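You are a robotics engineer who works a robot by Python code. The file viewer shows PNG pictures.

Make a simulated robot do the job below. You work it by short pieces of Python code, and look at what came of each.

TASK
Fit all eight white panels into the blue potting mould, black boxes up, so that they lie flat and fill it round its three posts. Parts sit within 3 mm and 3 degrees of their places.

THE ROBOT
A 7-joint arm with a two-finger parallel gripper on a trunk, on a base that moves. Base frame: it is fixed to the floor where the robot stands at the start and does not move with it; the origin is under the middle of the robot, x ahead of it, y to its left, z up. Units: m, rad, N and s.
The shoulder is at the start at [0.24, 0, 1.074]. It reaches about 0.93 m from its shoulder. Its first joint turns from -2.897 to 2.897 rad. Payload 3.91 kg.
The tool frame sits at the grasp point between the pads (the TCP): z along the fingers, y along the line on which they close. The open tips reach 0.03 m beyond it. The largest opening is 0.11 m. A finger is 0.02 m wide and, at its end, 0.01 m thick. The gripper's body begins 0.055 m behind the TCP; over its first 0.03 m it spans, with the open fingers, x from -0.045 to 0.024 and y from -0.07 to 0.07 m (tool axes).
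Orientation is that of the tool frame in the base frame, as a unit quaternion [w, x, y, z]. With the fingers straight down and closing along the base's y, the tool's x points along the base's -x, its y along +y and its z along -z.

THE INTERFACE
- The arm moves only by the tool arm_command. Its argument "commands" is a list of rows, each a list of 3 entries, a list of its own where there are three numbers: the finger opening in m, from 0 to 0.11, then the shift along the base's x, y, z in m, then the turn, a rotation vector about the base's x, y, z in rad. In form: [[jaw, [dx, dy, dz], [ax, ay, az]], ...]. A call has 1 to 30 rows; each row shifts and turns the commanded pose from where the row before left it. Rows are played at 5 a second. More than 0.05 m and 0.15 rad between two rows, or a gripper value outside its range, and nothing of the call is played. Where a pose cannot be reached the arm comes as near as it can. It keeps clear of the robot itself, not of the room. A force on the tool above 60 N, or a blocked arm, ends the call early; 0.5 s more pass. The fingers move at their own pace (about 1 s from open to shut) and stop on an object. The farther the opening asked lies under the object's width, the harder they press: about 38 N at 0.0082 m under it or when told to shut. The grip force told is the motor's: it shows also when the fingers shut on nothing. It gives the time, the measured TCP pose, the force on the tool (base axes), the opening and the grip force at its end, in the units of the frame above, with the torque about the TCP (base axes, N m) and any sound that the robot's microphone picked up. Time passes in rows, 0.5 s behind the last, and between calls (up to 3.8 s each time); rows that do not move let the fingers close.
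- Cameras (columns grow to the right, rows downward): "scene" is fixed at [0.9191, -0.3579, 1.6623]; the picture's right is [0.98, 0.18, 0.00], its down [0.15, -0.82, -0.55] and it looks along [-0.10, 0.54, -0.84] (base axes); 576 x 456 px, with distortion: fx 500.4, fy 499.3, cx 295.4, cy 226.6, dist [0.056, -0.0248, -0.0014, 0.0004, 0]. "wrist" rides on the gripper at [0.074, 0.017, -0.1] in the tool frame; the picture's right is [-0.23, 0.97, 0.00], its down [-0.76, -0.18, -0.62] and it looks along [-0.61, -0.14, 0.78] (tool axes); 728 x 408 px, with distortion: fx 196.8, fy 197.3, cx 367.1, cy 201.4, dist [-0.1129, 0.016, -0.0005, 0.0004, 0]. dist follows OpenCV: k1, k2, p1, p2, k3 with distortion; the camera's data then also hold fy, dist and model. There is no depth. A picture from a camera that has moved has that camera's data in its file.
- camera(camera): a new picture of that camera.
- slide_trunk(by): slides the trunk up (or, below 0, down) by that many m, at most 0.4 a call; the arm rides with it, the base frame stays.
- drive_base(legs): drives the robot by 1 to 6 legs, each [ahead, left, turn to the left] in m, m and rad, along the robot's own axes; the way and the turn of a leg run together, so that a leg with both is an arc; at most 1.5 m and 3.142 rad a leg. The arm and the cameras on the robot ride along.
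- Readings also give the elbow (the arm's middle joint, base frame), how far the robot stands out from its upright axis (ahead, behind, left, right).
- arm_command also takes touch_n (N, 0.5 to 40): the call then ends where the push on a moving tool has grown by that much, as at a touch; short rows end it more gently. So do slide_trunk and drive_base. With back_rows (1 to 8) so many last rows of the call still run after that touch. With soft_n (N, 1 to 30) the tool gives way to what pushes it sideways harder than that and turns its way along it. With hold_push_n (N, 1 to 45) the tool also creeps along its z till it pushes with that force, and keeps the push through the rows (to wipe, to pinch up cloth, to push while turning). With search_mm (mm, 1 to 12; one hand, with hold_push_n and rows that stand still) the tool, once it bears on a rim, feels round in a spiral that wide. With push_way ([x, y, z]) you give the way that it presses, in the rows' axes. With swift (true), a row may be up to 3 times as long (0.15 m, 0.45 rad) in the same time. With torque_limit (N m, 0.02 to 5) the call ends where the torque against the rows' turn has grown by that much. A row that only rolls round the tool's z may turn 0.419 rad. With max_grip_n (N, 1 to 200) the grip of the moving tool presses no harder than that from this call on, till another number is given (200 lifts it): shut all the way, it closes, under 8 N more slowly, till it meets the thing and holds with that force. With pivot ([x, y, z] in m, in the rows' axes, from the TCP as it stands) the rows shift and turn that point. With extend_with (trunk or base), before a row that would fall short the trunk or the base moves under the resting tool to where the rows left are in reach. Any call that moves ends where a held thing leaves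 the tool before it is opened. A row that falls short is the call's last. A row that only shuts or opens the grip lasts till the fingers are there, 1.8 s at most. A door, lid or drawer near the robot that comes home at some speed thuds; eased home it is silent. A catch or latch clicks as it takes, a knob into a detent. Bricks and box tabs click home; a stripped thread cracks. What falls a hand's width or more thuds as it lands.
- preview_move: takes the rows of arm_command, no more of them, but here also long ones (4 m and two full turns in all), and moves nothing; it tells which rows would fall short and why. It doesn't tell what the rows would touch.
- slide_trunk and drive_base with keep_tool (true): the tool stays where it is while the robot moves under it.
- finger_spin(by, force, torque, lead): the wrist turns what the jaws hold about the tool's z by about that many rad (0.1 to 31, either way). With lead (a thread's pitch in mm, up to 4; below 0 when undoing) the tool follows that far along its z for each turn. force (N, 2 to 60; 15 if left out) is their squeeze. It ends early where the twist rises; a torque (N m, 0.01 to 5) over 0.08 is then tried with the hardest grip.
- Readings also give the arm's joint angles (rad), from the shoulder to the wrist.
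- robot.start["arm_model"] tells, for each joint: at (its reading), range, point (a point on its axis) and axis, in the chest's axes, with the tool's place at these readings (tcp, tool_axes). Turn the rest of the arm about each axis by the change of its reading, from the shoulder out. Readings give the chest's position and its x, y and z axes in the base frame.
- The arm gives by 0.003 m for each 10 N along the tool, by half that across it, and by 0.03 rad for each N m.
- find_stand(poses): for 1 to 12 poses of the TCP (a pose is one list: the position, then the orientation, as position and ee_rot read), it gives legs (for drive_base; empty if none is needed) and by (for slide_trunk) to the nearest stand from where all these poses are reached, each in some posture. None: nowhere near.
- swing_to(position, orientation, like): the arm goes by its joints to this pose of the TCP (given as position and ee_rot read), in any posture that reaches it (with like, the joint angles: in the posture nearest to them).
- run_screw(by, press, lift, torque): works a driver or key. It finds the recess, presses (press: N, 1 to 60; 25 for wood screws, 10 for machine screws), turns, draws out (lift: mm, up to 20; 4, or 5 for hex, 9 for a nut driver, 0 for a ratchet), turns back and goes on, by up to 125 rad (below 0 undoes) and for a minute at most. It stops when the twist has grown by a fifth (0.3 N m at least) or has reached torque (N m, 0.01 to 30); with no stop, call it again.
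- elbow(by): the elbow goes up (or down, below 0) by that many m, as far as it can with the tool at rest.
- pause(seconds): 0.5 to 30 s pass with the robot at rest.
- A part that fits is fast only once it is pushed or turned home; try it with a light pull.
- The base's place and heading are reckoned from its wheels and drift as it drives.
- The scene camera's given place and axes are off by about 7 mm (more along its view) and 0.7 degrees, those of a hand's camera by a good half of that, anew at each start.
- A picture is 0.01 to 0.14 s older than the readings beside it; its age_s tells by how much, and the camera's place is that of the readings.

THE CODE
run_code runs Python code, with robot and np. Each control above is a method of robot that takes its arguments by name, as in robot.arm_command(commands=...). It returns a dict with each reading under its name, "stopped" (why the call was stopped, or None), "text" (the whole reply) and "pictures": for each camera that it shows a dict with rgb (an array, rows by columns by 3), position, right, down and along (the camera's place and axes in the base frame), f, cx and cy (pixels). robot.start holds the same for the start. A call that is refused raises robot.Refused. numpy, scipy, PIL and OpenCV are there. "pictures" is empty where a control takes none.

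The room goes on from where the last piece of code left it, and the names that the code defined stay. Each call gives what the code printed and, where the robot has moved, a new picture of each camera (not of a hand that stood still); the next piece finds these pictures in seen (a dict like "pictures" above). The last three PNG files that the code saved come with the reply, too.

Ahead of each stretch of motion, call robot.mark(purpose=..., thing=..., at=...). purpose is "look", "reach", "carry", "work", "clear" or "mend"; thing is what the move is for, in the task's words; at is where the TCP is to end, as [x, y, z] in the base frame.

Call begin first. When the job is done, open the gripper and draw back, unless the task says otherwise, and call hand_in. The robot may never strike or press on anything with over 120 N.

Request:
begin()

```text
The code runs in /workdir/runs/start0.
clock: 0.0
position: [0.6175, -0.2473, 1.0825]
ee_rot: [0.0, 0.0, 1.0, 0.0]
force: [1.0, 0.1, -0.2]
ft_torque: [0.02, 0.03, 0.01]
finger_gap: 0.1099
grasp_force: 0.1
joint angles: [-0.396, 1.894, 1.258, 1.812, 1.175, 1.778, 1.634]
elbow: [0.566, 0.0984, 1.1939]
trunk travel left (down, up): [-0.589, 0.094]
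robot x, y, heading: [0.003, -0.0018, -0.003]
stands out: [0.666, 0.34, 0.34, 0.34]
chest position: [0.1391, 0.0012, 1.0741]
chest axes: [[1.0, 0.0, 0.0], [0.0, 1.0, 0.0], [0.0, 0.0, 1.0]]
at 0 s; pictures: scene, wrist
```

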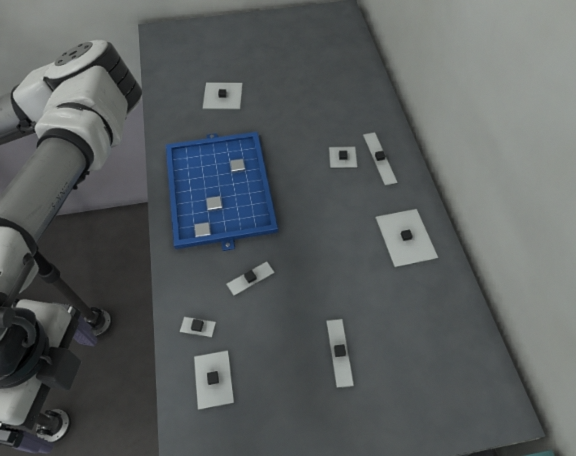

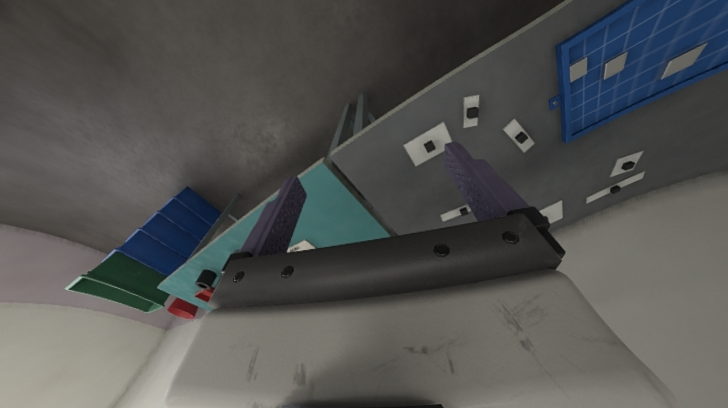

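```python
import cv2, json
from PIL import Image
print(robot.start.keys())
for k,v in robot.start.items():
    if k not in('pictures','text'): print(k,v)
P=robot.start['pictures']
for c in P:
    print(c,{k:v for k,v in P[c].items() if k!='rgb'})
def zoom(img,box,s,name):
    x0,y0,x1,y1=box
    im=cv2.resize(img[y0:y1,x0:x1],None,fx=s,fy=s,interpolation=cv2.INTER_CUBIC)
    Image.fromarray(np.clip(im,0,255).astype(np.uint8)).save(name)
ims=[robot.camera(camera='scene') for i in range(12)]
print(ims[0]['text'])
S0=np.mean([r['pictures']['scene']['rgb'].astype(np.float32) for r in ims],0)
ims=[robot.camera(camera='wrist') for i in range(12)]
W0=np.mean([r['pictures']['wrist']['rgb'].astype(np.float32) for r in ims],0)
print(ims[0]['text'])
zoom(S0,(150,115,300,265),7,'a.png')
zoom(S0,(150,60,460,430),3,'b.png')
zoom(W0,(380,0,728,240),4,'c.png')
```

```text
dict_keys(['stopped', 'text', 'clock', 'position', 'ee_rot', 'force', 'ft_torque', 'finger_gap', 'grasp_force', 'joint angles', 'elbow', 'trunk travel left (down, up)', 'robot x, y, heading', 'stands out', 'chest position', 'chest axes', 'pictures', 'arm_model'])
stopped None
clock 0.0
position [0.6175, -0.2473, 1.0825]
ee_rot [0.0, 0.0, 1.0, 0.0]
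force [1.0, 0.1, -0.2]
ft_torque [0.02, 0.03, 0.01]
finger_gap 0.1099
grasp_force 0.1
joint angles [-0.396, 1.894, 1.258, 1.812, 1.175, 1.778, 1.634]
elbow [0.566, 0.0984, 1.1939]
trunk travel left (down, up) [-0.589, 0.094]
robot x, y, heading [0.003, -0.0018, -0.003]
stands out [0.666, 0.34, 0.34, 0.34]
chest position [0.1391, 0.0012, 1.0741]
chest axes [[1.0, 0.0, 0.0], [0.0, 1.0, 0.0], [0.0, 0.0, 1.0]]
arm_model {'at': [-0.39671, 1.89438, 1.25908, 1.81183, 1.17408, 1.77867, 1.6338], 'range': [[-2.86234, 2.86234], [-1.15192, 2.16421], [-2.56563, 2.56563], [0.03491, 2.56563], [-2.86234, 2.86234], [-2.00713, 2.00713], [-3.00197, 3.00197]], 'point': [[0.1, 0.0, 0.1], [0.1, 0.0, 0.0], [0.1944, 0.0396, 0.0343], [0.4246, 0.0996, 0.1247], [0.464, -0.0081, 0.1618], [0.4789, -0.2471, 0.2124], [0.4789, -0.2471, 0.1424]], 'axis': [[0.0, 0.0, -1.0], [0.3864, -0.9223, 0.0], [0.8745, 0.3663, 0.3179], [0.3976, -0.1659, -0.9024], [0.0611, -0.9765, 0.2065], [0.998, 0.0625, 0.0], [0.0, -0.0002, -1.0]], 'slides': [False, False, False, False, False, False, False], 'tcp': [0.4789, -0.2472, 0.0074], 'tool_axes': [[-1.0, 0.0005, 0.0], [0.0005, 1.0, -0.0002], [0.0, -0.0002, -1.0]]}
scene {'position': array([ 0.9191, -0.3579,  1.6623]), 'right': array([0.984 , 0.1784, 0.    ]), 'down': array([ 0.1491, -0.8226, -0.5488]), 'along': array([-0.0979,  0.54  , -0.836 ]), 'f': 500.4, 'cx': 295.4, 'cy': 226.6, 'fy': 499.3, 'dist': array([ 0.056 , -0.0248, -0.0014,  0.0004,  0.    ]), 'model': 'radial', 'age_s': 0.091}
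wrist {'position': array([ 0.5447, -0.2298,  1.1815]), 'right': array([ 2.290e-01,  9.734e-01, -6.000e-04]), 'down': array([ 0.7607, -0.1785,  0.6242]), 'along': array([ 0.6075, -0.1433, -0.7813]), 'f': 196.8, 'cx': 367.1, 'cy': 201.4, 'fy': 197.3, 'dist': array([-0.1129,  0.016 , -0.0005,  0.0004,  0.    ]), 'model': 'radial', 'age_s': 0.103}
taken
taken
at 0 s; pictures: a.png, b.png, c.png
```

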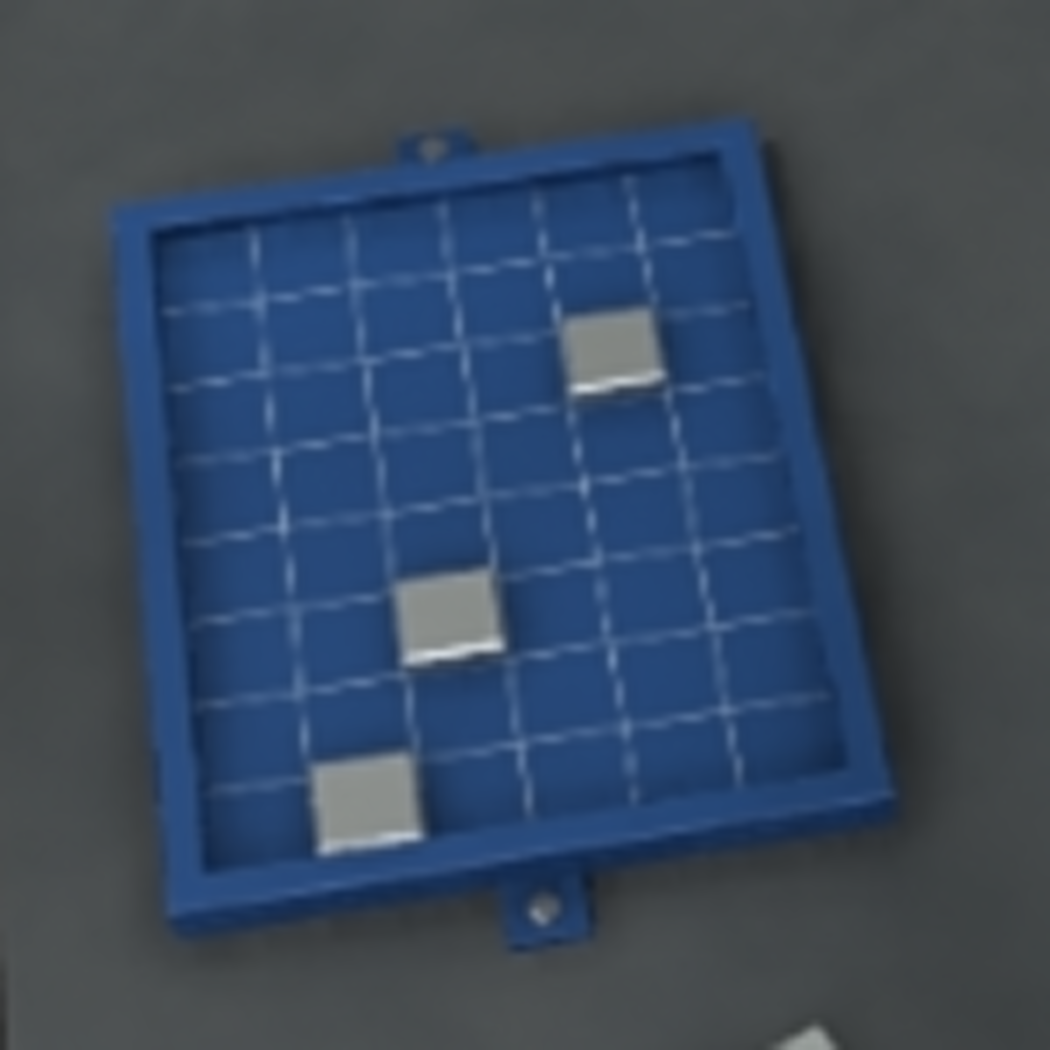

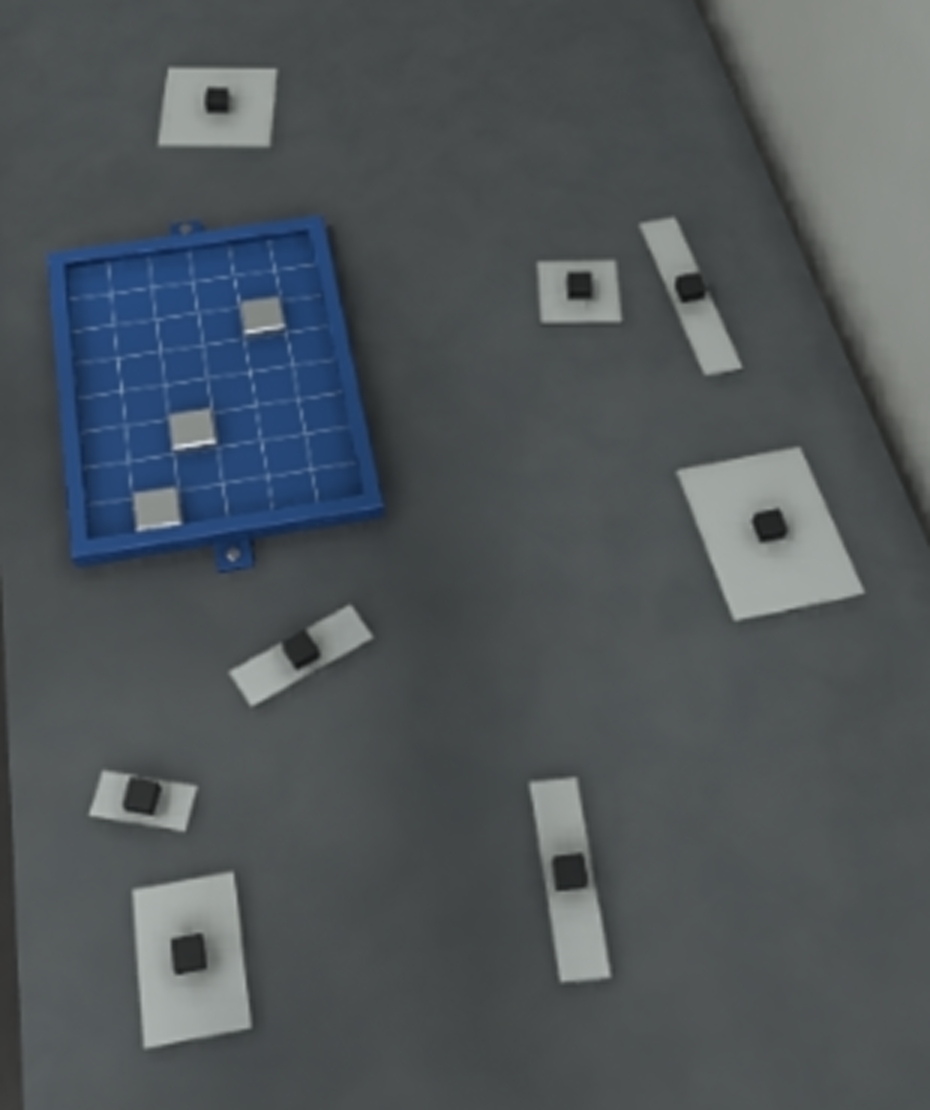

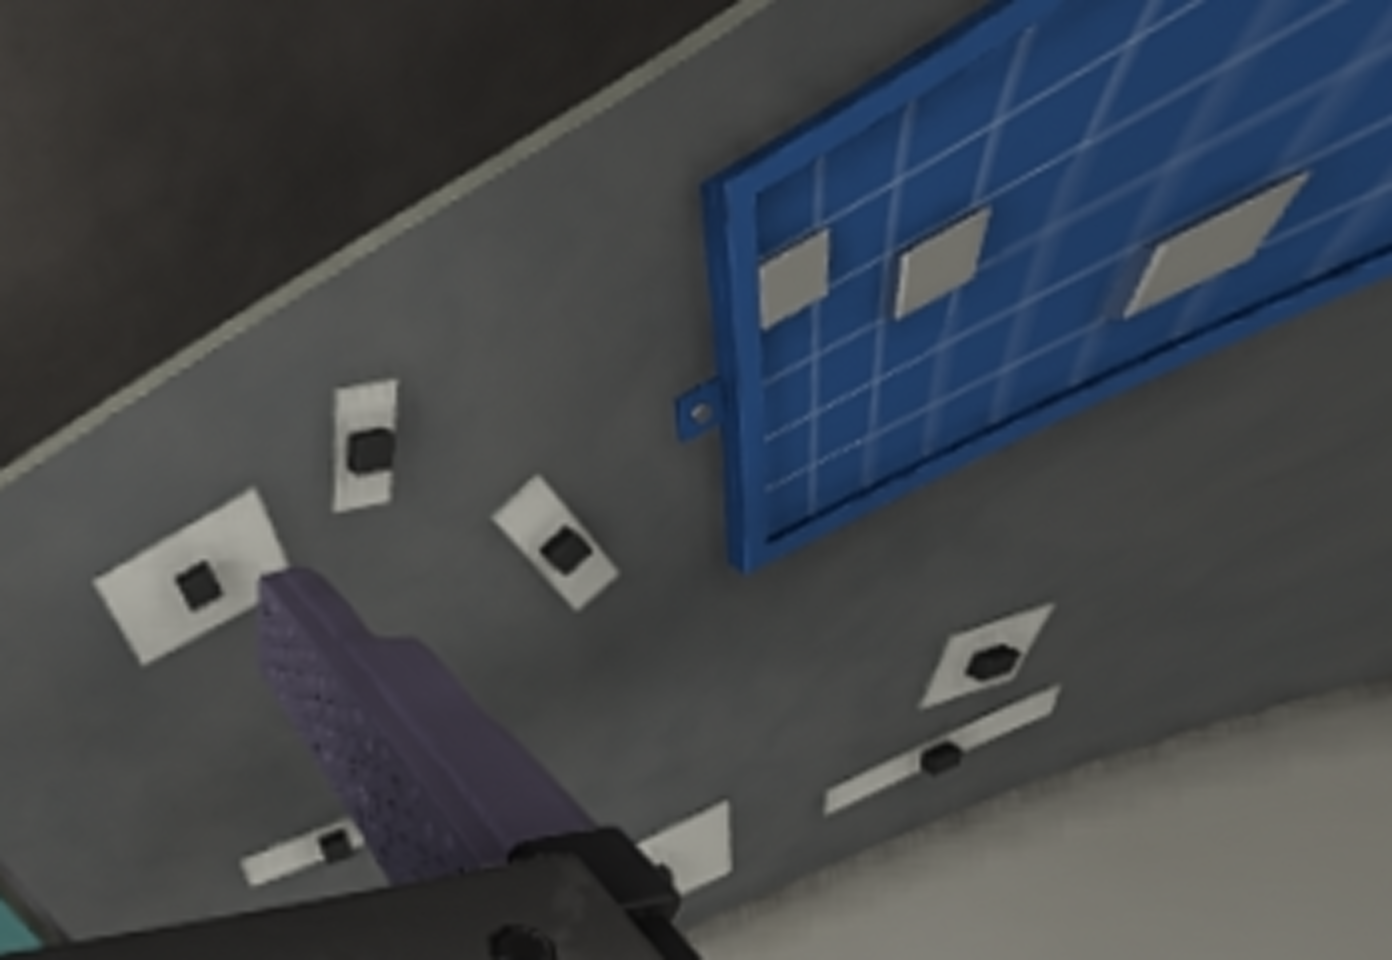

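```python
from scipy.spatial.transform import Rotation as Rot
from scipy.optimize import least_squares
from scipy import ndimage as ndi
def cam(p):
    R=np.array([p['right'],p['down'],p['along']],float)
    U,_,Vt=np.linalg.svd(R); R=U@Vt
    return dict(R=R,t=np.array(p['position'],float),K=np.array([[p['f'],0,p['cx']],[0,p['fy'],p['cy']],[0,0,1.]]),d=np.array(p['dist'],float))
def proj(c,X):
    X=np.atleast_2d(X); Y=(X-c['t'])@c['R'].T
    x=Y[:,0]/Y[:,2]; y=Y[:,1]/Y[:,2]; r2=x*x+y*y
    k1,k2,p1,p2,k3=c['d']; f=1+k1*r2+k2*r2**2+k3*r2**3
    xd=x*f+2*p1*x*y+p2*(r2+2*x*x); yd=y*f+p1*(r2+2*y*y)+2*p2*x*y
    return np.stack([c['K'][0,0]*xd+c['K'][0,2],c['K'][1,1]*yd+c['K'][1,2]],1)
def ray(c,uv):
    uv=np.atleast_2d(np.array(uv,float))
    xd=(uv[:,0]-c['K'][0,2])/c['K'][0,0]; yd=(uv[:,1]-c['K'][1,2])/c['K'][1,1]
    x,y=xd.copy(),yd.copy(); k1,k2,p1,p2,k3=c['d']
    for i in range(60):
        r2=x*x+y*y; f=1+k1*r2+k2*r2**2+k3*r2**3
        x,y=(xd-2*p1*x*y-p2*(r2+2*x*x))/f,(yd-p1*(r2+2*y*y)-2*p2*x*y)/f
    D=np.stack([x,y,np.ones_like(x)],1)@c['R']
    return D/np.linalg.norm(D,axis=1,keepdims=True)
def onz(c,uv,z):
    D=ray(c,uv); return c['t']+D*((z-c['t'][2])/D[:,2])[:,None]
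def tri(cs,uvs):
    A=np.zeros((3,3));b=np.zeros(3);L=[]
    for c,uv in zip(cs,uvs):
        d=ray(c,uv)[0]; M=np.eye(3)-np.outer(d,d); A+=M; b+=M@c['t']; L.append((M,c['t']))
    X=np.linalg.solve(A,b); return X,[np.linalg.norm(M@(X-t)) for M,t in L]
CS=cam(P['scene']); CW0=cam(P['wrist'])
np.set_printoptions(precision=4,suppress=True,linewidth=150)
sb=lambda x,y:(150+(x+.5)/3-.5,60+(y+.5)/3-.5)
sa=lambda x,y:(150+(x+.5)/7-.5,115+(y+.5)/7-.5)
wc=lambda x,y:(380+(x+.5)/4-.5,(y+.5)/4-.5)
for n,a,b in [('2x3',sb(144,1048),wc(93,582)),('2x3',sb(132,889),wc(255,487)),('2x3',sb(252,1028),wc(143,666)),
  ('1x2',sb(90,815),wc(335,388)),('1x2',sb(103,770),wc(398,379)),('1x2',sb(186,832),wc(334,513)),
  ('1x3',sb(229,673),wc(539,475)),('1x3',sb(374,636),wc(579,610)),('2x2',sb(541,323),wc(949,636)),('2x2',sb(537,261),wc(1056,603)),
  ('rim',sa(167,912),wc(722,182)),('rim',sa(893,792),wc(745,572)),('post',sa(313,765),wc(828,229)),('post',sa(563,318),wc(1309,172))]:
    print(n,*tri([CS,CW0],[a,b]))
# tiling
pieces={'3x4':(3,4),'3x3':(3,3),'2x3':(2,3),'1x5':(1,5),'2x2':(2,2),'1x4':(1,4),'1x3':(1,3),'1x2':(1,2)}
G=np.zeros((6,8),int)
for c in[(1,0),(2,2),(4,5)]: G[c]=1
sols=[]
def rec(G,left,pl):
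    e=np.argwhere(G==0)
    if len(e)==0: sols.append(dict(pl)); return
    i,j=e[0]
    for n in left:
        for w,h in {pieces[n],pieces[n][::-1]}:
            if i+w<=6 and j+h<=8 and not G[i:i+w,j:j+h].any():
                G[i:i+w,j:j+h]=1; rec(G,[m for m in left if m!=n],pl+[(n,(int(i),int(j),w,h))]); G[i:i+w,j:j+h]=0
rec(G,list(pieces),[])
for s in sols: print(s)
```

```text
2x3 [ 0.7208 -0.1889  0.7903] [np.float64(0.005370320122540952), np.float64(0.005370320122541011)]
2x3 [ 0.6883 -0.1026  0.7879] [np.float64(0.005276840262855053), np.float64(0.005276840262854941)]
2x3 [ 0.7773 -0.1675  0.7886] [np.float64(0.005133155889190937), np.float64(0.005133155889190941)]
1x2 [ 0.649  -0.0611  0.7832] [np.float64(0.0053581916947030295), np.float64(0.005358191694702942)]
1x2 [ 0.6491 -0.0321  0.7862] [np.float64(0.004971100771119689), np.float64(0.004971100771119597)]
1x2 [ 0.7102 -0.0618  0.7861] [np.float64(0.004729226662040464), np.float64(0.004729226662040448)]
1x3 [0.7092 0.0478 0.7856] [np.float64(0.004455617917509536), np.float64(0.004455617917509543)]
1x3 [0.796  0.0914 0.7831] [np.float64(0.005241823623986431), np.float64(0.00524182362398656)]
2x2 [0.8681 0.3784 0.7796] [np.float64(0.00671292809840684), np.float64(0.006712928098406974)]
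2x2 [0.8564 0.4394 0.7804] [np.float64(0.006778679235822693), np.float64(0.006778679235822572)]
rim [0.5852 0.1114 0.791 ] [np.float64(0.005538768054475345), np.float64(0.0055387680544754314)]
rim [0.7837 0.1871 0.7931] [np.float64(0.006430270413017802), np.float64(0.006430270413017951)]
post [0.6119 0.1687 0.7912] [np.float64(0.005094470368033187), np.float64(0.005094470368033173)]
post [0.6423 0.3519 0.7903] [np.float64(0.005645996483065738), np.float64(0.005645996483065684)]
{'1x5': (0, 0, 1, 5), '3x4': (0, 5, 4, 3), '1x4': (1, 1, 1, 4), '1x2': (2, 0, 1, 2), '2x3': (2, 3, 3, 2), '3x3': (3, 0, 3, 3), '2x2': (4, 6, 2, 2), '1x3': (5, 3, 1, 3)}
at 0 s; pictures: none, as the robot has not moved
```

```python
SOL=sols[0]
zoom(S0*1.4,(170,250,290,420),7,'a.png')
zoom(W0*1.4,(395,85,545,185),8,'b.png')
zoom(W0*1.4,(200,120,580,320),4,'c.png')
print(np.std([r['pictures']['wrist']['rgb'].astype(float) for r in ims],0).mean())
print([ (r['pictures']['wrist']['position'],r['pictures']['wrist']['right']) for r in ims[:3]], ims[0].keys())
```

```text
3.642534402948198
[(array([ 0.5447, -0.2298,  1.1815]), array([ 0.229 ,  0.9734, -0.0006])), (array([ 0.5447, -0.2298,  1.1815]), array([ 0.229 ,  0.9734, -0.0006])), (array([ 0.5447, -0.2298,  1.1815]), array([ 0.229 ,  0.9734, -0.0006]))] dict_keys(['stopped', 'text', 'taken', 'pictures'])
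at 0 s; pictures: a.png, b.png, c.png
```

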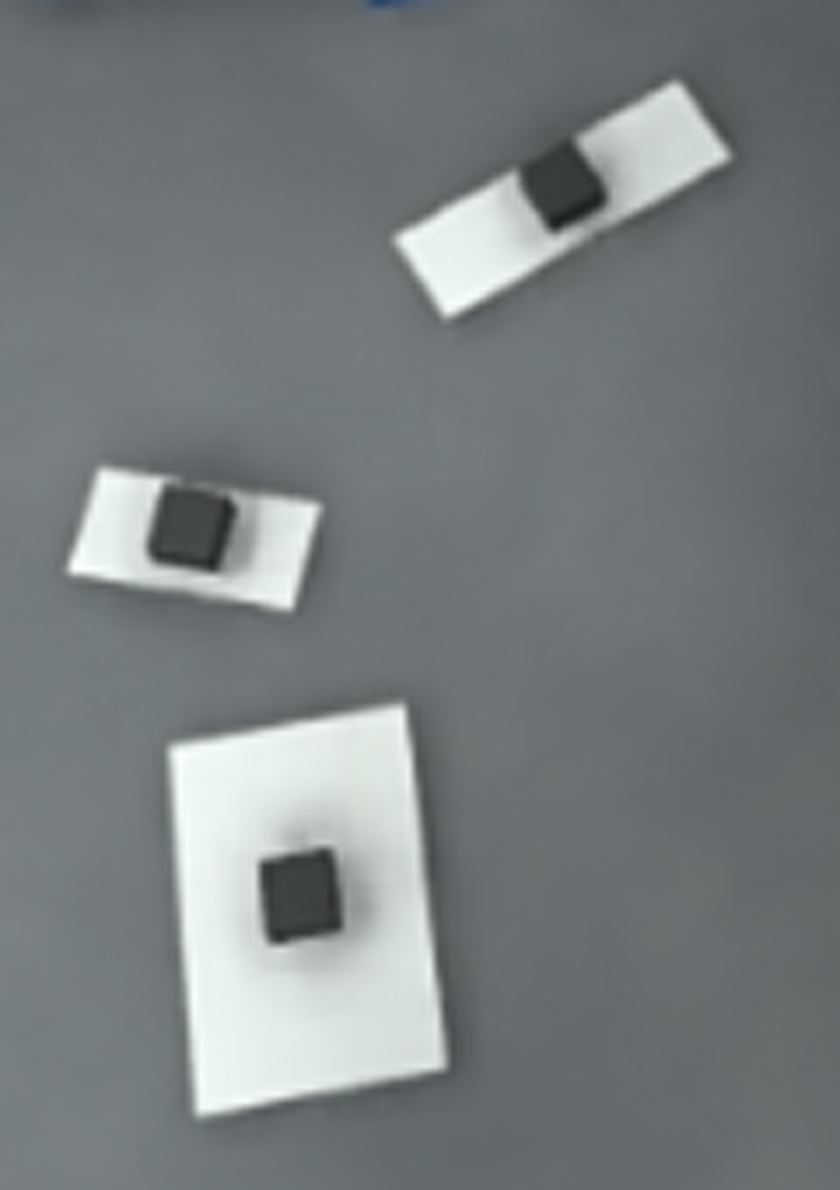

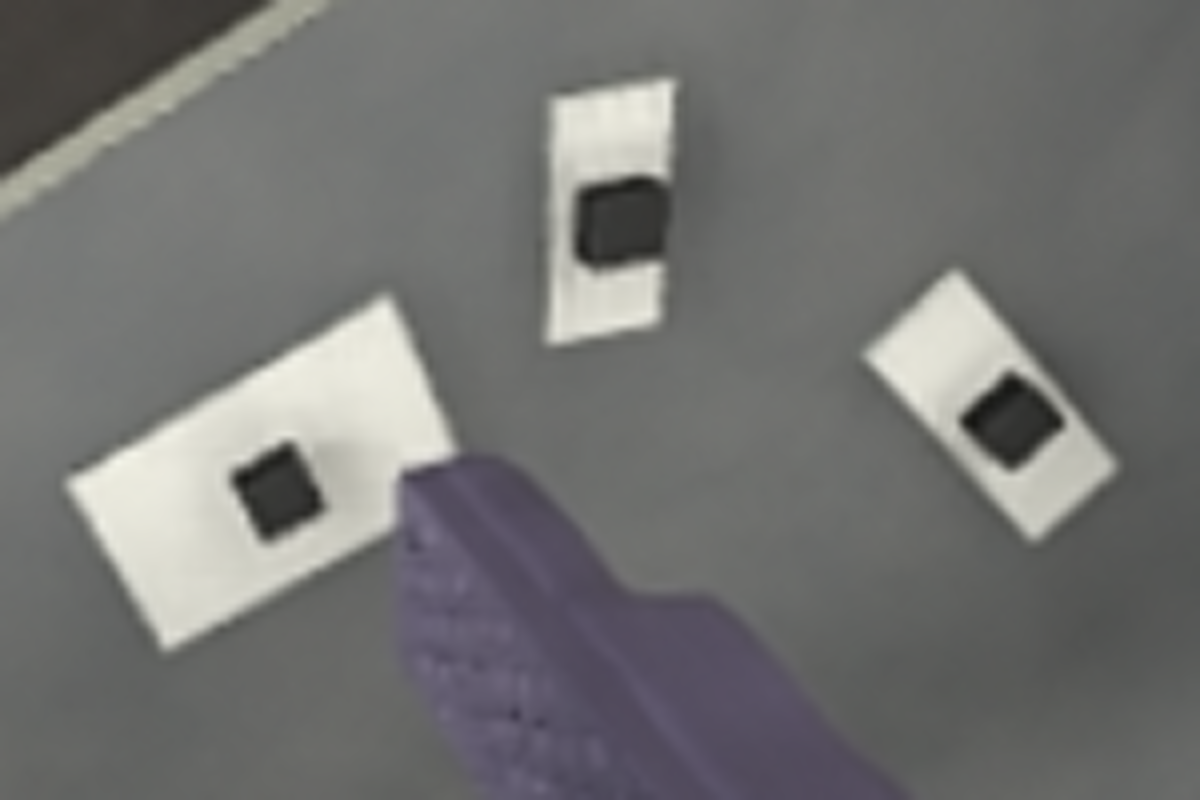

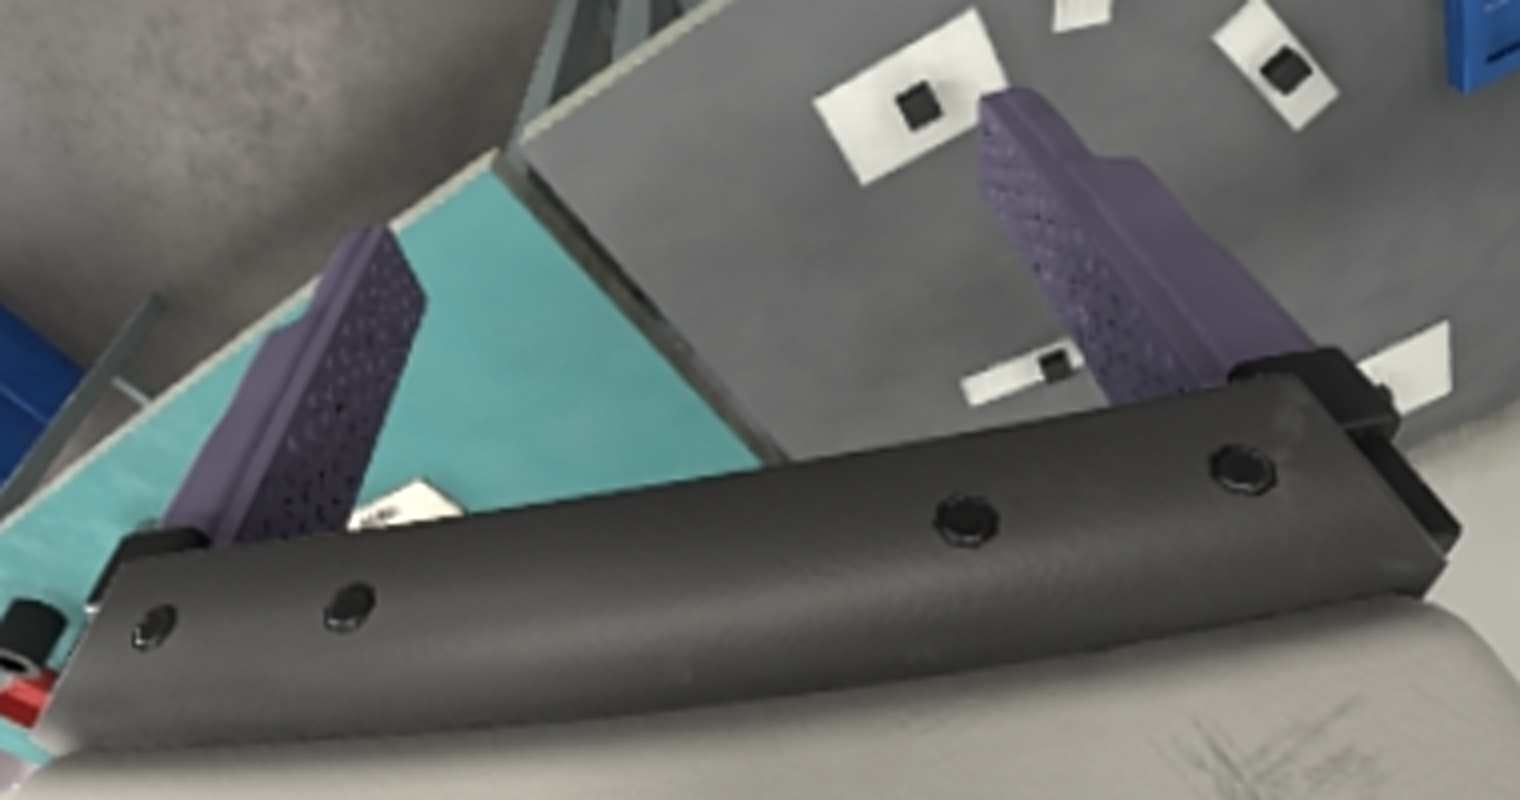

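```python
class Par(dict):
    used=None
    def __getitem__(s,k):
        if s.used is not None: s.used.add(k)
        return dict.__getitem__(s,k)
par=Par(); prior={}
def addp(k,v,sig,mean=None):
    par[k]=float(v); prior[k]=(float(v if mean is None else mean),sig)
def add6(k,st,sr):
    for i in range(3): addp(f'{k}t{i}',0,st); addp(f'{k}r{i}',0,sr)
def g3(k): return np.array([par[k+'0'],par[k+'1'],par[k+'2']])
def rv(v): return cv2.Rodrigues(np.array(v,float))[0]
def Rz(a): c,s=np.cos(a),np.sin(a); return np.array([[c,-s,0],[s,c,0],[0,0,1.]])
add6('S',0.007,0.012); add6('H',0.004,0.007)
addp('pitch',0.03,0.002); addp('gap',0.002,0.002); addp('zp',0.783,0.02); addp('th',0.003,0.001)
addp('zf',0.784,0.02); addp('hpost',0.006,0.004); addp('hrim',0.008,0.005); addp('pgap',0.001,0.002); addp('wo',0.012,0.004); addp('wi',0.001,0.002)
addp('bs',0.016,0.003); addp('bh',0.014,0.005)
addp('biasS',0,0.3); addp('biasW',0,0.3)
c00=onz(CS,sa(260,300),0.784)[0]; c11=onz(CS,sa(727,709),0.784)[0]; c01=onz(CS,sa(640,246),0.784)[0]
print(c00,c11,c01,np.linalg.norm(c01-c00)/4,np.linalg.norm(c01-c11)/6)
m=(c00+c11)/2; addp('mx',m[0],1); addp('my',m[1],1); addp('ma',np.arctan2(*(c01-c00)[[1,0]]),1)
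par['pitch']=np.linalg.norm(c01-c11)/6
# panels: initial from thresholding
seeds={'3x3':(210,103),'2x2':(335,163),'1x5':(371,140),'3x4':(390,225),'1x3':(236,287),'1x2':(186,326),'2x3':(205,365),'1x4':(336,330)}
lab,_=ndi.label(S0.min(2)>125)
for n,(u,v) in seeds.items():
    pts=np.argwhere(lab==lab[v,u])[:,::-1]; X=onz(CS,pts,0.783)
    (cx,cy),(w,h),a=cv2.minAreaRect((X[:,:2]*1000).astype(np.float32))
    if w>h: w,h,a=h,w,a-90
    a=(a+90)%180-90
    print(n,round(cx,1),round(cy,1),round(w,1),round(h,1),round(a,1))
    addp(n+'@0x',cx/1000,1); addp(n+'@0y',cy/1000,1); addp(n+'@0a',np.radians(a),1)
```

```text
[0.5363 0.3524 0.784 ] [0.7234 0.2204 0.784 ] [0.6532 0.398  0.784 ] 0.03139361470526968 0.03182734853047415
3x3 563.6 568.0 90.6 92.4 -79.4
2x2 888.3 420.8 57.8 60.3 -79.8
1x5 956.0 468.5 28.0 76.6 23.8
3x4 1044.7 226.7 91.5 124.2 23.0
1x3 731.4 58.2 29.4 41.5 -45.9
1x2 676.8 -40.5 29.4 60.5 -89.7
2x3 731.2 -128.5 60.3 92.3 20.8
1x4 931.4 -6.3 28.7 49.7 17.2
at 0 s; pictures: none, as the robot has not moved
```

```python
cor={'3x3':[(168,68),(278,69),(270,146),(159,145)],'2x2':[(537,261),(616,260),(622,322),(541,323)],'1x5':[(639,224),(675,217),(743,368),(705,375)],
'3x4':[(677,471),(801,447),(865,593),(734,620)],'1x3':[(229,673),(353,604),(374,636),(251,707)],'1x2':[(103,770),(198,786),(186,832),(90,815)],
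'2x3':[(132,889),(234,872),(252,1028),(144,1048)],'1x4':[(529,781),(577,777),(611,978),(560,982)]}
for n,c in cor.items():
    X=onz(CS,[sb(*q) for q in c],0.783)
    (cx,cy),(w,h),a=cv2.minAreaRect((X[:,:2]*1000).astype(np.float32))
    if w>h: w,h,a=h,w,a-90
    a=(a+90)%180-90
    if n in('3x3','2x2'): a=(a+45)%90-45
    print(n,round(cx,1),round(cy,1),round(w,1),round(h,1),round(a,1))
    addp(n+'@0x',cx/1000,1); addp(n+'@0y',cy/1000,1); addp(n+'@0a',np.radians(a),1)
POSTS=[(1,0),(2,2),(4,5)]
def M2W(u,v,z,du=0,dv=0):
    p=par['pitch']; return Rz(par['ma'])@np.array([(u-3)*p+du,(v-4)*p+dv,0])+np.array([par['mx'],par['my'],z])
# nominal hand-eye from start reading
def vcam(v):
    c=dict(v['c0'])
    if v['kind']=='scene':
        c['t']=c['t']+g3('St'); c['R']=rv(g3('Sr'))@c['R']
    else:
        D=rv(g3(v['id']+'r')); R0=c['R']@D.T; t0=v['tcp']+g3(v['id']+'t')+D@(c['t']-v['tcp'])
        c['t']=t0+R0.T@g3('Ht'); c['R']=rv(g3('Hr'))@R0
    return c
def panel_pose(v,n):
    k=v['state'][n]; key=n+'@'+k
    if k[0]=='h':
        D=rv(g3(v['id']+'r')); Rt=D@v['Rt']; t=v['tcp']+g3(v['id']+'t')
        return Rt@rv([par[key+'rx'],par[key+'ry'],0])@np.diag([-1,1,-1.])@Rz(par[key+'a']), t+Rt@np.array([par[key+'x'],par[key+'y'],par[key+'z']])
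    z=par['zp'] if k[0]=='0' else par['zf']+par['th']
    return Rz(par[key+'a']),np.array([par[key+'x'],par[key+'y'],z])
SG=[(-1,-1),(1,-1),(1,1),(-1,1)]
def group(v,g):
    """3D segments (n,2,3), ccw from above"""
    loop=lambda C:np.array([[C[i],C[(i+1)%4]] for i in range(4)])
    if g=='grid':
        z=par['zf']; return np.array([[M2W(i,0,z),M2W(i,8,z)] for i in range(1,6)]+[[M2W(0,j,z),M2W(6,j,z)] for j in range(1,8)])
    if g=='posts':
        z=par['zf']+par['hpost']; h=(par['pitch']-par['pgap'])/2
        return np.concatenate([loop([M2W(i+.5,j+.5,z,a*h,b*h) for a,b in SG]) for i,j in POSTS])
    if g in('rimo','rimi'):
        z=par['zf']+par['hrim']; w=par['wo' if g=='rimo' else 'wi']
        return loop([M2W(3+3*a,4+4*b,z,a*w,b*w) for a,b in SG])
    t,n=g.split(':'); R,o=panel_pose(v,n)
    if t in('p','pb'):
        w,h=[(q*par['pitch']-par['gap'])/2 for q in pieces[n]]
        return loop([o+R@np.array([a*w,b*h,0 if t=='p' else -par['th']]) for a,b in SG])
    s=par['bs']/2
    return loop([o+R@np.array([a*s,b*s,par['bh'] if t=='bt' else 0]) for a,b in SG])
def groups(v): return ['grid','posts','rimo','rimi']+[t+':'+n for n in v['state'] for t in('p','bt','bb')]
def overlay(v,box,s,name,gain=1.3,obs=True):
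    x0,y0,x1,y1=box; c=vcam(v)
    im=np.clip(cv2.resize(v['img'][y0:y1,x0:x1]*gain,None,fx=s,fy=s,interpolation=cv2.INTER_CUBIC),0,255).astype(np.uint8).copy()
    T=lambda uv:((uv-[x0,y0]+.5)*s-.5)
    for g in groups(v):
        for A,B in group(v,g):
            X=np.linspace(A,B,20); Y=(X-c['t'])@c['R'].T; ok=(Y[:,2]>0.01)&(np.hypot(Y[:,0],Y[:,1])<2.6*Y[:,2])
            if ok.sum()>1: cv2.polylines(im,[(T(proj(c,X[ok]))*16).astype(np.int32)],False,(255,0,0) if g[0]!='g' else (255,200,0),1,cv2.LINE_AA,4)
    if obs:
        for g,o in v.get('obs',{}).items():
            for q in T(o['uv']): cv2.circle(im,tuple((q*16).astype(int)),20,(0,255,0),-1,cv2.LINE_AA,4)
    Image.fromarray(im).save(name)
views=[]; state={n:'0' for n in pieces}
def quatR(q): return Rot.from_quat([q[1],q[2],q[3],q[0]]).as_matrix()
def addview(kind,img,p,rd=None):
    v=dict(kind=kind,img=img.astype(np.float32),c0=cam(p),state=dict(state),id=f'v{len(views)}',obs={})
    if rd is not None:
        v['tcp']=np.array(rd['position']); v['Rt']=quatR(rd['ee_rot']); v['gapf']=rd['finger_gap']; v['rd']={k:x for k,x in rd.items() if k not in('pictures','text')}
        add6(v['id'],0.0005,0.002)
    views.append(v); return v
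vS=addview('scene',S0,P['scene']); vW=addview('wrist',W0,P['wrist'],robot.start)
# coarse alignment by hand-picked points
pairs=[(sb(144,1048),wc(93,582)),(sb(132,889),wc(255,487)),(sb(252,1028),wc(143,666)),(sb(90,815),wc(335,388)),(sb(103,770),wc(398,379)),(sb(186,832),wc(334,513)),(sb(229,673),wc(539,475)),(sb(374,636),wc(579,610)),(sb(541,323),wc(949,636)),(sb(537,261),wc(1056,603)),(sb(611,978),wc(251,887)),(sb(743,368),wc(824,815)),(sb(677,471),wc(729,799))]
ks=[a+b+str(i) for a in'SH' for b in'tr' for i in range(3)]+['zp']
def f(x):
    for k,q in zip(ks,x): par[k]=q
    X=onz(vcam(vS),[a for a,b in pairs],par['zp'])
    return np.r_[((proj(vcam(vW),X)-[b for a,b in pairs])/0.4).ravel(),[(par[k]-prior[k][0])/prior[k][1] for k in ks]]
old={n:proj(CS,[par[n+'@0x'],par[n+'@0y'],0.783]) for n in pieces}; oldm=proj(CS,[par['mx'],par['my'],0.784])
r=least_squares(f,[par[k] for k in ks]); print(f(r.x)); print(dict(zip(ks,r.x.round(4))))
for n in pieces: par[n+'@0x'],par[n+'@0y'],_=onz(vcam(vS),old[n],par['zp'])[0]
par['zf']=par['zp']+0.001; par['mx'],par['my'],_=onz(vcam(vS),oldm,par['zf'])[0]
overlay(vS,(150,60,460,430),3,'a.png'); overlay(vW,(380,0,728,240),4,'b.png')
```

```text
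3x3 564.0 568.7 93.0 94.2 9.9
2x2 889.0 420.0 61.7 62.9 11.0
1x5 972.4 432.4 30.1 157.4 24.0
3x4 1045.4 226.7 92.5 123.7 23.0
1x3 751.0 75.6 29.1 94.3 -46.4
1x2 677.6 -40.7 30.1 61.8 -89.9
2x3 731.7 -128.3 60.8 93.4 21.0
1x4 941.7 -41.4 30.1 124.7 16.3
[ 0.5816 -0.4781  0.5651 -0.579  -0.194   0.2123  1.3704  1.5121  0.1052 -1.1943 -0.9012  0.3127 -1.841  -0.7161 -0.4631  0.623   0.5801  0.089
  0.0965 -0.8848  0.3171  0.0752  0.5935  0.3223 -1.059   1.0597 -0.0194  0.2297  0.2015  0.8922  0.0177 -0.1793 -0.1251 -0.0961  0.1857  1.0278
 -1.0362 -0.8308  0.4492]
{'St0': np.float64(-0.0001), 'St1': np.float64(0.0016), 'St2': np.float64(0.0014), 'Sr0': np.float64(0.0107), 'Sr1': np.float64(0.0002), 'Sr2': np.float64(-0.0022), 'Ht0': np.float64(-0.0005), 'Ht1': np.float64(-0.0004), 'Ht2': np.float64(0.0007), 'Hr0': np.float64(0.0072), 'Hr1': np.float64(-0.0073), 'Hr2': np.float64(-0.0058), 'zp': np.float64(0.792)}
at 0 s; pictures: a.png, b.png
```

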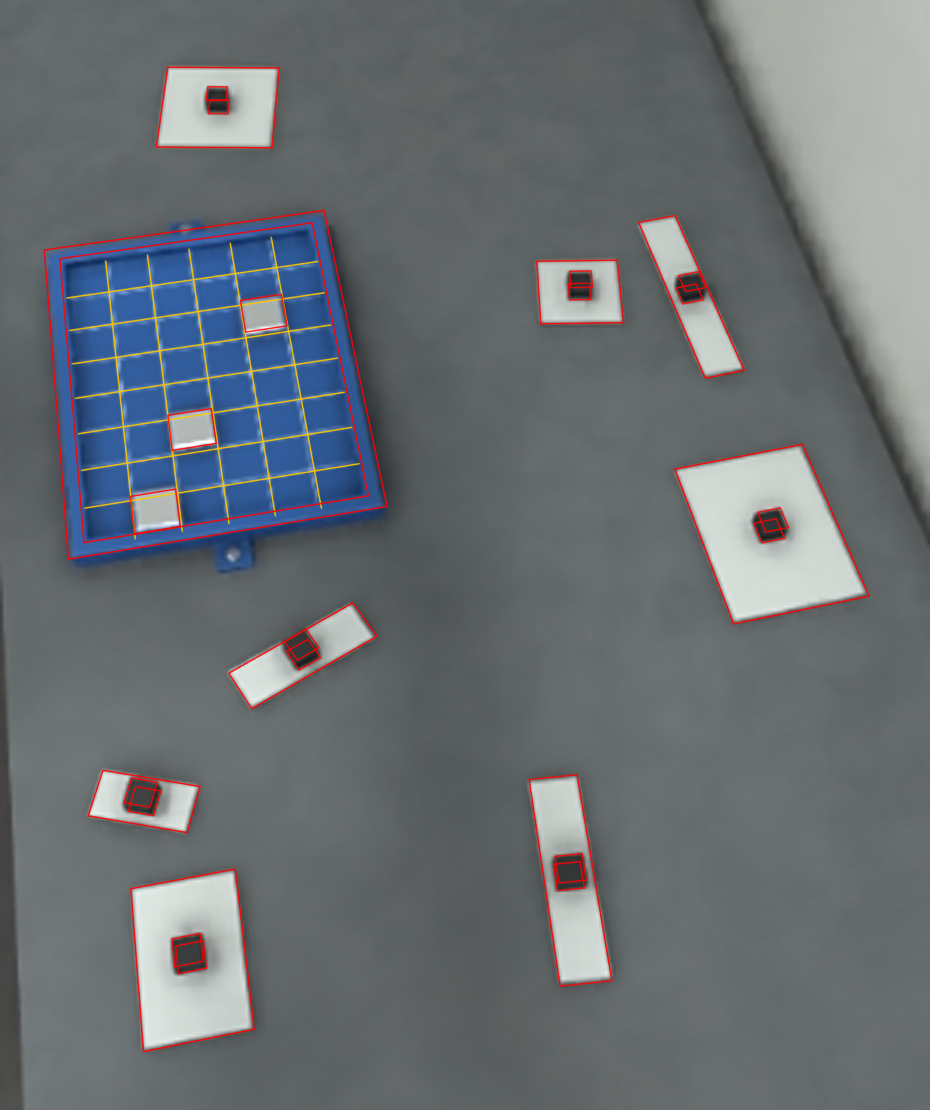

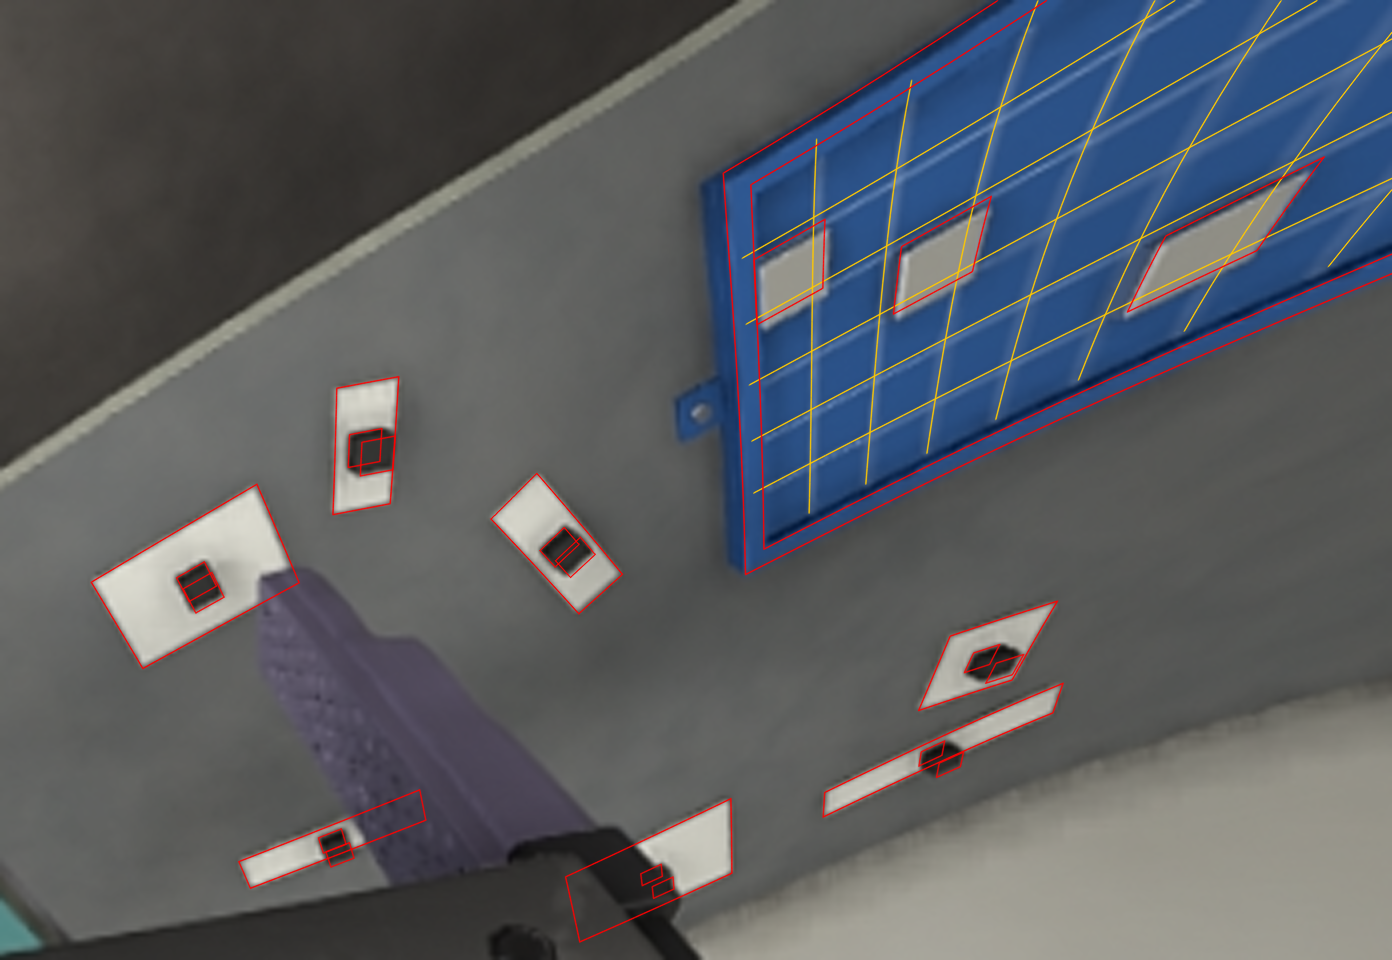

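```python
BODY=np.zeros((408,728),np.uint8)
cv2.fillPoly(BODY,[np.array([(160,408),(176,350),(204,305),(228,249),(255,249),(390,233),(505,210),(535,203),(553,217),(569,252),(566,272),(690,408)],np.int32)],1)
def occluders(v,skip):
    O=[]
    for n in v['state']:
        R,o=panel_pose(v,n); s=par['bs']/2
        if skip not in('bt:'+n,'bb:'+n): O.append((R,o+R[:,2]*(par['bh']/2+.001),np.array([s+.001,s+.001,par['bh']/2+.0005])))
        if not skip.endswith(n):
            w,h=[(q*par['pitch']-par['gap'])/2 for q in pieces[n]]; m=0.0015 if v['state'][n][0]=='h' or skip=='grid' else 0
            O.append((R,o-R[:,2]*par['th']/2,np.array([w+m,h+m,par['th']/2])))
    Rm=Rz(par['ma']); p=par['pitch']; m=0.001 if skip=='grid' else 0
    if skip!='posts':
        for i,j in POSTS: O.append((Rm,M2W(i+.5,j+.5,par['zf']+par['hpost']/2),np.array([(p-par['pgap'])/2+2*m]*2+[par['hpost']/2+m])))
    if not skip.startswith('rim'):
        w=(par['wo']+par['wi'])/2; t=(par['wo']-par['wi'])/2+m; z=par['zf']+par['hrim']/2; h=par['hrim']/2+m
        for a in(-1,1):
            O.append((Rm,M2W(3+3*a,4,z,a*w,0),np.array([t,4*p+par['wo'],h]))); O.append((Rm,M2W(3,4+4*a,z,0,a*w),np.array([3*p+par['wo'],t,h])))
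    if 'tcp' in v:
        Rt=v['Rt']; g=v['gapf']/2
        for a in(-1,1):
            O.append((Rt,v['tcp']+Rt@[0,a*(g+.006),-.015],np.array([.013,.009,.045])))
            O.append((Rt,v['tcp']+Rt@[0,a*(g+.011),-.03],np.array([.014,.014,.035])))
        if v['kind']=='scene':
            O.append((Rt,v['tcp']+Rt@[0,0,-.2],np.array([.06,.08,.15]))); O.append((Rt,v['tcp']+Rt@[.07,.017,-.11],np.array([.04,.04,.04])))
    return O
def hidden(c,X,O):
    h=np.zeros(len(X),bool)
    for R,o,e in O:
        a=(X-o)@R; d=(c['t']-X)@R; d=d/np.linalg.norm(d,axis=1,keepdims=True); d[np.abs(d)<1e-9]=1e-9
        t1=(-e-a)/d; t2=(e-a)/d; lo=np.minimum(t1,t2).max(1); hi=np.maximum(t1,t2).min(1)
        h|=(hi>np.maximum(lo,0.0003))
    return h
def extract(v,rng=2.5,only=None):
    c=vcam(v); img=v['img']; H,W,_=img.shape
    if 'coef' not in v: v['coef']=[ndi.spline_filter(img[...,k],3) for k in range(3)]
    ts=np.arange(-rng-2.5,rng+2.501,0.125); inr=np.abs(ts)<=rng
    for g in groups(v):
        if only and not only(g): continue
        v['obs'].pop(g,None)
        if g in v.get('skip',()): continue
        S=group(v,g); O=occluders(v,g); out=[]; t=g.split(':')[0]
        for k,(A,B) in enumerate(S):
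            if (g,k) in v.get('skip',()): continue
            d=(B-A)/np.linalg.norm(B-A); nout=np.cross(d,[0,0,1.])
            facing=nout@(c['t']-A)>0
            if t in('posts','rimo','bt') and facing: continue
            if t=='bb' and not facing: continue
            if t=='rimi' and facing: continue
            ss=np.linspace(0,1,400); X=A+ss[:,None]*(B-A); Y=(X-c['t'])@c['R'].T
            ok=(Y[:,2]>0.02)&(np.hypot(Y[:,0],Y[:,1])<1.65*Y[:,2])
            if ok.sum()<3: continue
            ss,X=ss[ok],X[ok]; uv=proj(c,X); L=np.r_[0,np.cumsum(np.linalg.norm(np.diff(uv,axis=0),axis=1))]
            if L[-1]<5: continue
            idx=np.unique(np.searchsorted(L,np.linspace(2,L[-1]-2,max(2,int(L[-1]/2))))); ss,X,uv=ss[idx],X[idx],uv[idx]
            tg=proj(c,X+d*1e-4)-uv; tg/=np.linalg.norm(tg,axis=1,keepdims=True); N=np.stack([-tg[:,1],tg[:,0]],1)
            N*=np.sign(((proj(c,X+nout*1e-4)-uv)*N).sum(1))[:,None]
            ok=(uv[:,0]>5)&(uv[:,0]<W-6)&(uv[:,1]>5)&(uv[:,1]<H-6)&~hidden(c,X,O)
            for s,q,nn in zip(ss[ok],uv[ok],N[ok]):
                if v['kind']=='wrist' and BODY[int(q[1]),int(q[0])]: continue
                pts=q+ts[:,None]*nn
                pr=np.stack([ndi.map_coordinates(cf,[pts[:,1],pts[:,0]],order=3,prefilter=False,mode='nearest') for cf in v['coef']],1)
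                lum=pr@[.3,.59,.11]; blue=lambda x:x[2]>1.45*x[0] and x[2]>x[1]*1.2 and x[1]>x[0]*1.1
                if t=='grid': sc=ndi.gaussian_filter1d(lum,5)-ndi.gaussian_filter1d(lum,16)
                elif t in('p','posts'): sc=-ndi.gaussian_filter1d(lum,3,order=1)*8
                elif t in('bt','bb','rimi'): sc=ndi.gaussian_filter1d(lum,3,order=1)*8
                else: sc=-ndi.gaussian_filter1d(pr[:,2]-pr[:,0],3,order=1)*8
                i=np.argmax(np.where(inr,sc,-1e9))
                if not(sc[i]>=sc[i-1] and sc[i]>=sc[i+1]): continue
                a,b=pr[i-16],pr[i+16]
                if t=='grid': good=sc[i]>2 and blue(pr[i-20]) and blue(pr[i+20])
                elif t=='p': good=sc[i]>14 and a.min()>105 and (b.max()>50) and not(b[2]>b[1]*1.15 and b[0]>b[1]*1.05)
                elif t=='posts': good=sc[i]>12 and a.min()>70 and blue(b)
                elif t=='rimo': good=sc[i]>10 and blue(a) and not blue(b)
                elif t=='rimi': good=sc[i]>4 and blue(b) and blue(a)
                else: good=sc[i]>25 and a.max()<65 and b.min()>100
                if not good: continue
                off=ts[i]+0.125*0.5*(sc[i-1]-sc[i+1])/(sc[i-1]-2*sc[i]+sc[i+1]-1e-12)
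                out.append((k,s,*(q+off*nn),*nn,facing))
        if out:
            o=np.array(out); kk=o[:,0].astype(int); cnt=np.bincount(kk)[kk]
            v['obs'][g]=dict(k=kk,s=o[:,1],uv=o[:,2:4],n=o[:,4:6],facing=o[:,6]>0,w=np.sqrt(1/(1+cnt/12.))/(0.2 if t in('p','grid','posts') else 0.4))
addp('fdrop',0.001,0.002)
def gres(v,g,c):
    o=v['obs'][g]; S=group(v,g)[o['k']]; X=S[:,0]+o['s'][:,None]*(S[:,1]-S[:,0]); t=g.split(':')[0]
    if t=='p': X[:,2]-=o['facing']*par['fdrop']
    b={'p':1,'posts':1,'bt':-1,'bb':-1}.get(t,0)
    return ((proj(c,X)-o['uv'])*o['n']).sum(1)+(b*par['biasS' if v['kind']=='scene' else 'biasW'] if b else 0)
extra=[]
def solve(vs,free=None,it=4):
    global COV,KEYS
    keys=[k for k in par if free is None or free(k)]; ix={k:i for i,k in enumerate(keys)}
    for _ in range(it):
        A=np.diag([1/prior[k][1]**2 for k in keys]); b=np.array([(prior[k][0]-par[k])/prior[k][1]**2 for k in keys])
        for v in vs:
            par.used=set(); c=vcam(v); ck=[k for k in par.used if k in ix]; par.used=None; cc={}
            for k in ck: par[k]+=1e-6; cc[k]=vcam(v); par[k]-=1e-6
            for g,o in v['obs'].items():
                par.used=set(); r=gres(v,g,c); ks=list(set(k for k in par.used if k in ix)|set(ck)); par.used=None
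                if not ks: continue
                J=[]
                for k in ks: par[k]+=1e-6; J.append((gres(v,g,cc.get(k,c))-r)/1e-6); par[k]-=1e-6
                w=o['w']/np.sqrt(1+(r/0.5)**2); J=np.array(J).T*w[:,None]; I=[ix[k] for k in ks]
                A[np.ix_(I,I)]+=J.T@J; b[I]-=J.T@(r*w)
        for fn in extra:
            par.used=set(); r=np.atleast_1d(fn()); ks=[k for k in par.used if k in ix]; par.used=None
            if not ks: continue
            J=[]
            for k in ks: par[k]+=1e-6; J.append((np.atleast_1d(fn())-r)/1e-6); par[k]-=1e-6
            J=np.array(J).T; I=[ix[k] for k in ks]; A[np.ix_(I,I)]+=J.T@J; b[I]-=J.T@r
        dx=np.linalg.solve(A,b)
        for k,d in zip(keys,dx): par[k]+=d
    COV=np.linalg.inv(A); KEYS=ix
def report(vs,keys=None):
    for v in vs:
        c=vcam(v); print(v['id'],v['kind'],{g:(len(o['k']),round(float(np.sqrt(np.mean(gres(v,g,c)**2))),2)) for g,o in v['obs'].items() if g[0]!='b'})
    print('; '.join(f"{k} {par[k]*1000:.2f}±{np.sqrt(COV[i,i])*1000:.2f}" for k,i in KEYS.items() if keys is None or keys(k)))
par['pitch']=0.0313
for rng in(3,2,1.5):
    for v in views: extract(v,rng)
    solve(views)
report(views)
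overlay(vS,(150,115,300,350),5,'a.png'); overlay(vW,(380,0,728,240),4,'b.png')
```

```text
v0 scene {'grid': (438, 0.23), 'posts': (39, 0.18), 'rimo': (139, 0.15), 'rimi': (128, 0.23), 'p:3x4': (94, 0.09), 'p:3x3': (62, 0.1), 'p:2x3': (87, 0.11), 'p:1x5': (61, 0.08), 'p:2x2': (46, 0.07), 'p:1x4': (75, 0.1), 'p:1x3': (50, 0.09), 'p:1x2': (39, 0.11)}
v1 wrist {'grid': (115, 0.19), 'posts': (16, 0.16), 'rimo': (28, 0.11), 'rimi': (25, 0.26), 'p:3x4': (1, 0.04), 'p:2x3': (55, 0.11), 'p:1x5': (39, 0.08), 'p:2x2': (22, 0.13), 'p:1x4': (19, 0.13), 'p:1x3': (41, 0.07), 'p:1x2': (38, 0.14)}
St0 -2.47±4.84; Sr0 13.07±1.31; St1 1.65±4.08; Sr1 -4.86±3.44; St2 3.09±5.71; Sr2 0.44±5.05; Ht0 -0.34±3.53; Hr0 8.93±2.16; Ht1 -0.37±3.76; Hr1 -6.71±4.02; Ht2 1.91±3.43; Hr2 -4.75±4.71; pitch 30.97±0.36; gap 1.89±0.28; zp 789.71±6.54; th 3.00±1.00; zf 795.08±6.49; hpost 6.27±0.25; hrim 5.30±0.34; pgap 1.38±0.44; wo 12.68±0.26; wi 0.94±0.23; bs 17.45±0.38; bh 12.27±0.49; biasS 50.19±81.50; biasW 37.71±79.83; mx 640.09±4.73; my 265.18±7.12; ma 372.15±6.01; 3x3@0x 575.54±6.02; 3x3@0y 543.02±10.11; 3x3@0a 172.59±7.63; 2x2@0x 893.96±6.07; 2x2@0y 400.02±8.67; 2x2@0a 195.49±8.67; 1x5@0x 976.40±6.64; 1x5@0y 412.29±8.90; 1x5@0a 421.85±6.53; 3x4@0x 1047.95±6.56; 3x4@0y 211.22±7.01; 3x4@0a 405.98±6.55; 1x3@0x 755.98±4.25; 1x3@0y 62.18±5.23; 1x3@0a -819.25±6.66; 1x2@0x 683.36±3.78; 1x2@0y -52.02±4.32; 1x2@0a -1562.56±7.38; 2x3@0x 736.73±3.78; 2x3@0y -138.82±3.86; 2x3@0a 360.23±6.46; 1x4@0x 945.49±5.16; 1x4@0y -52.93±4.67; 1x4@0a 288.36±6.45; v1t0 0.01±0.50; v1r0 0.49±1.92; v1t1 -0.01±0.50; v1r1 -0.87±1.92; v1t2 -0.03±0.50; v1r2 0.05±1.98; fdrop 0.04±0.34
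at 0 s; pictures: a.png, b.png
```

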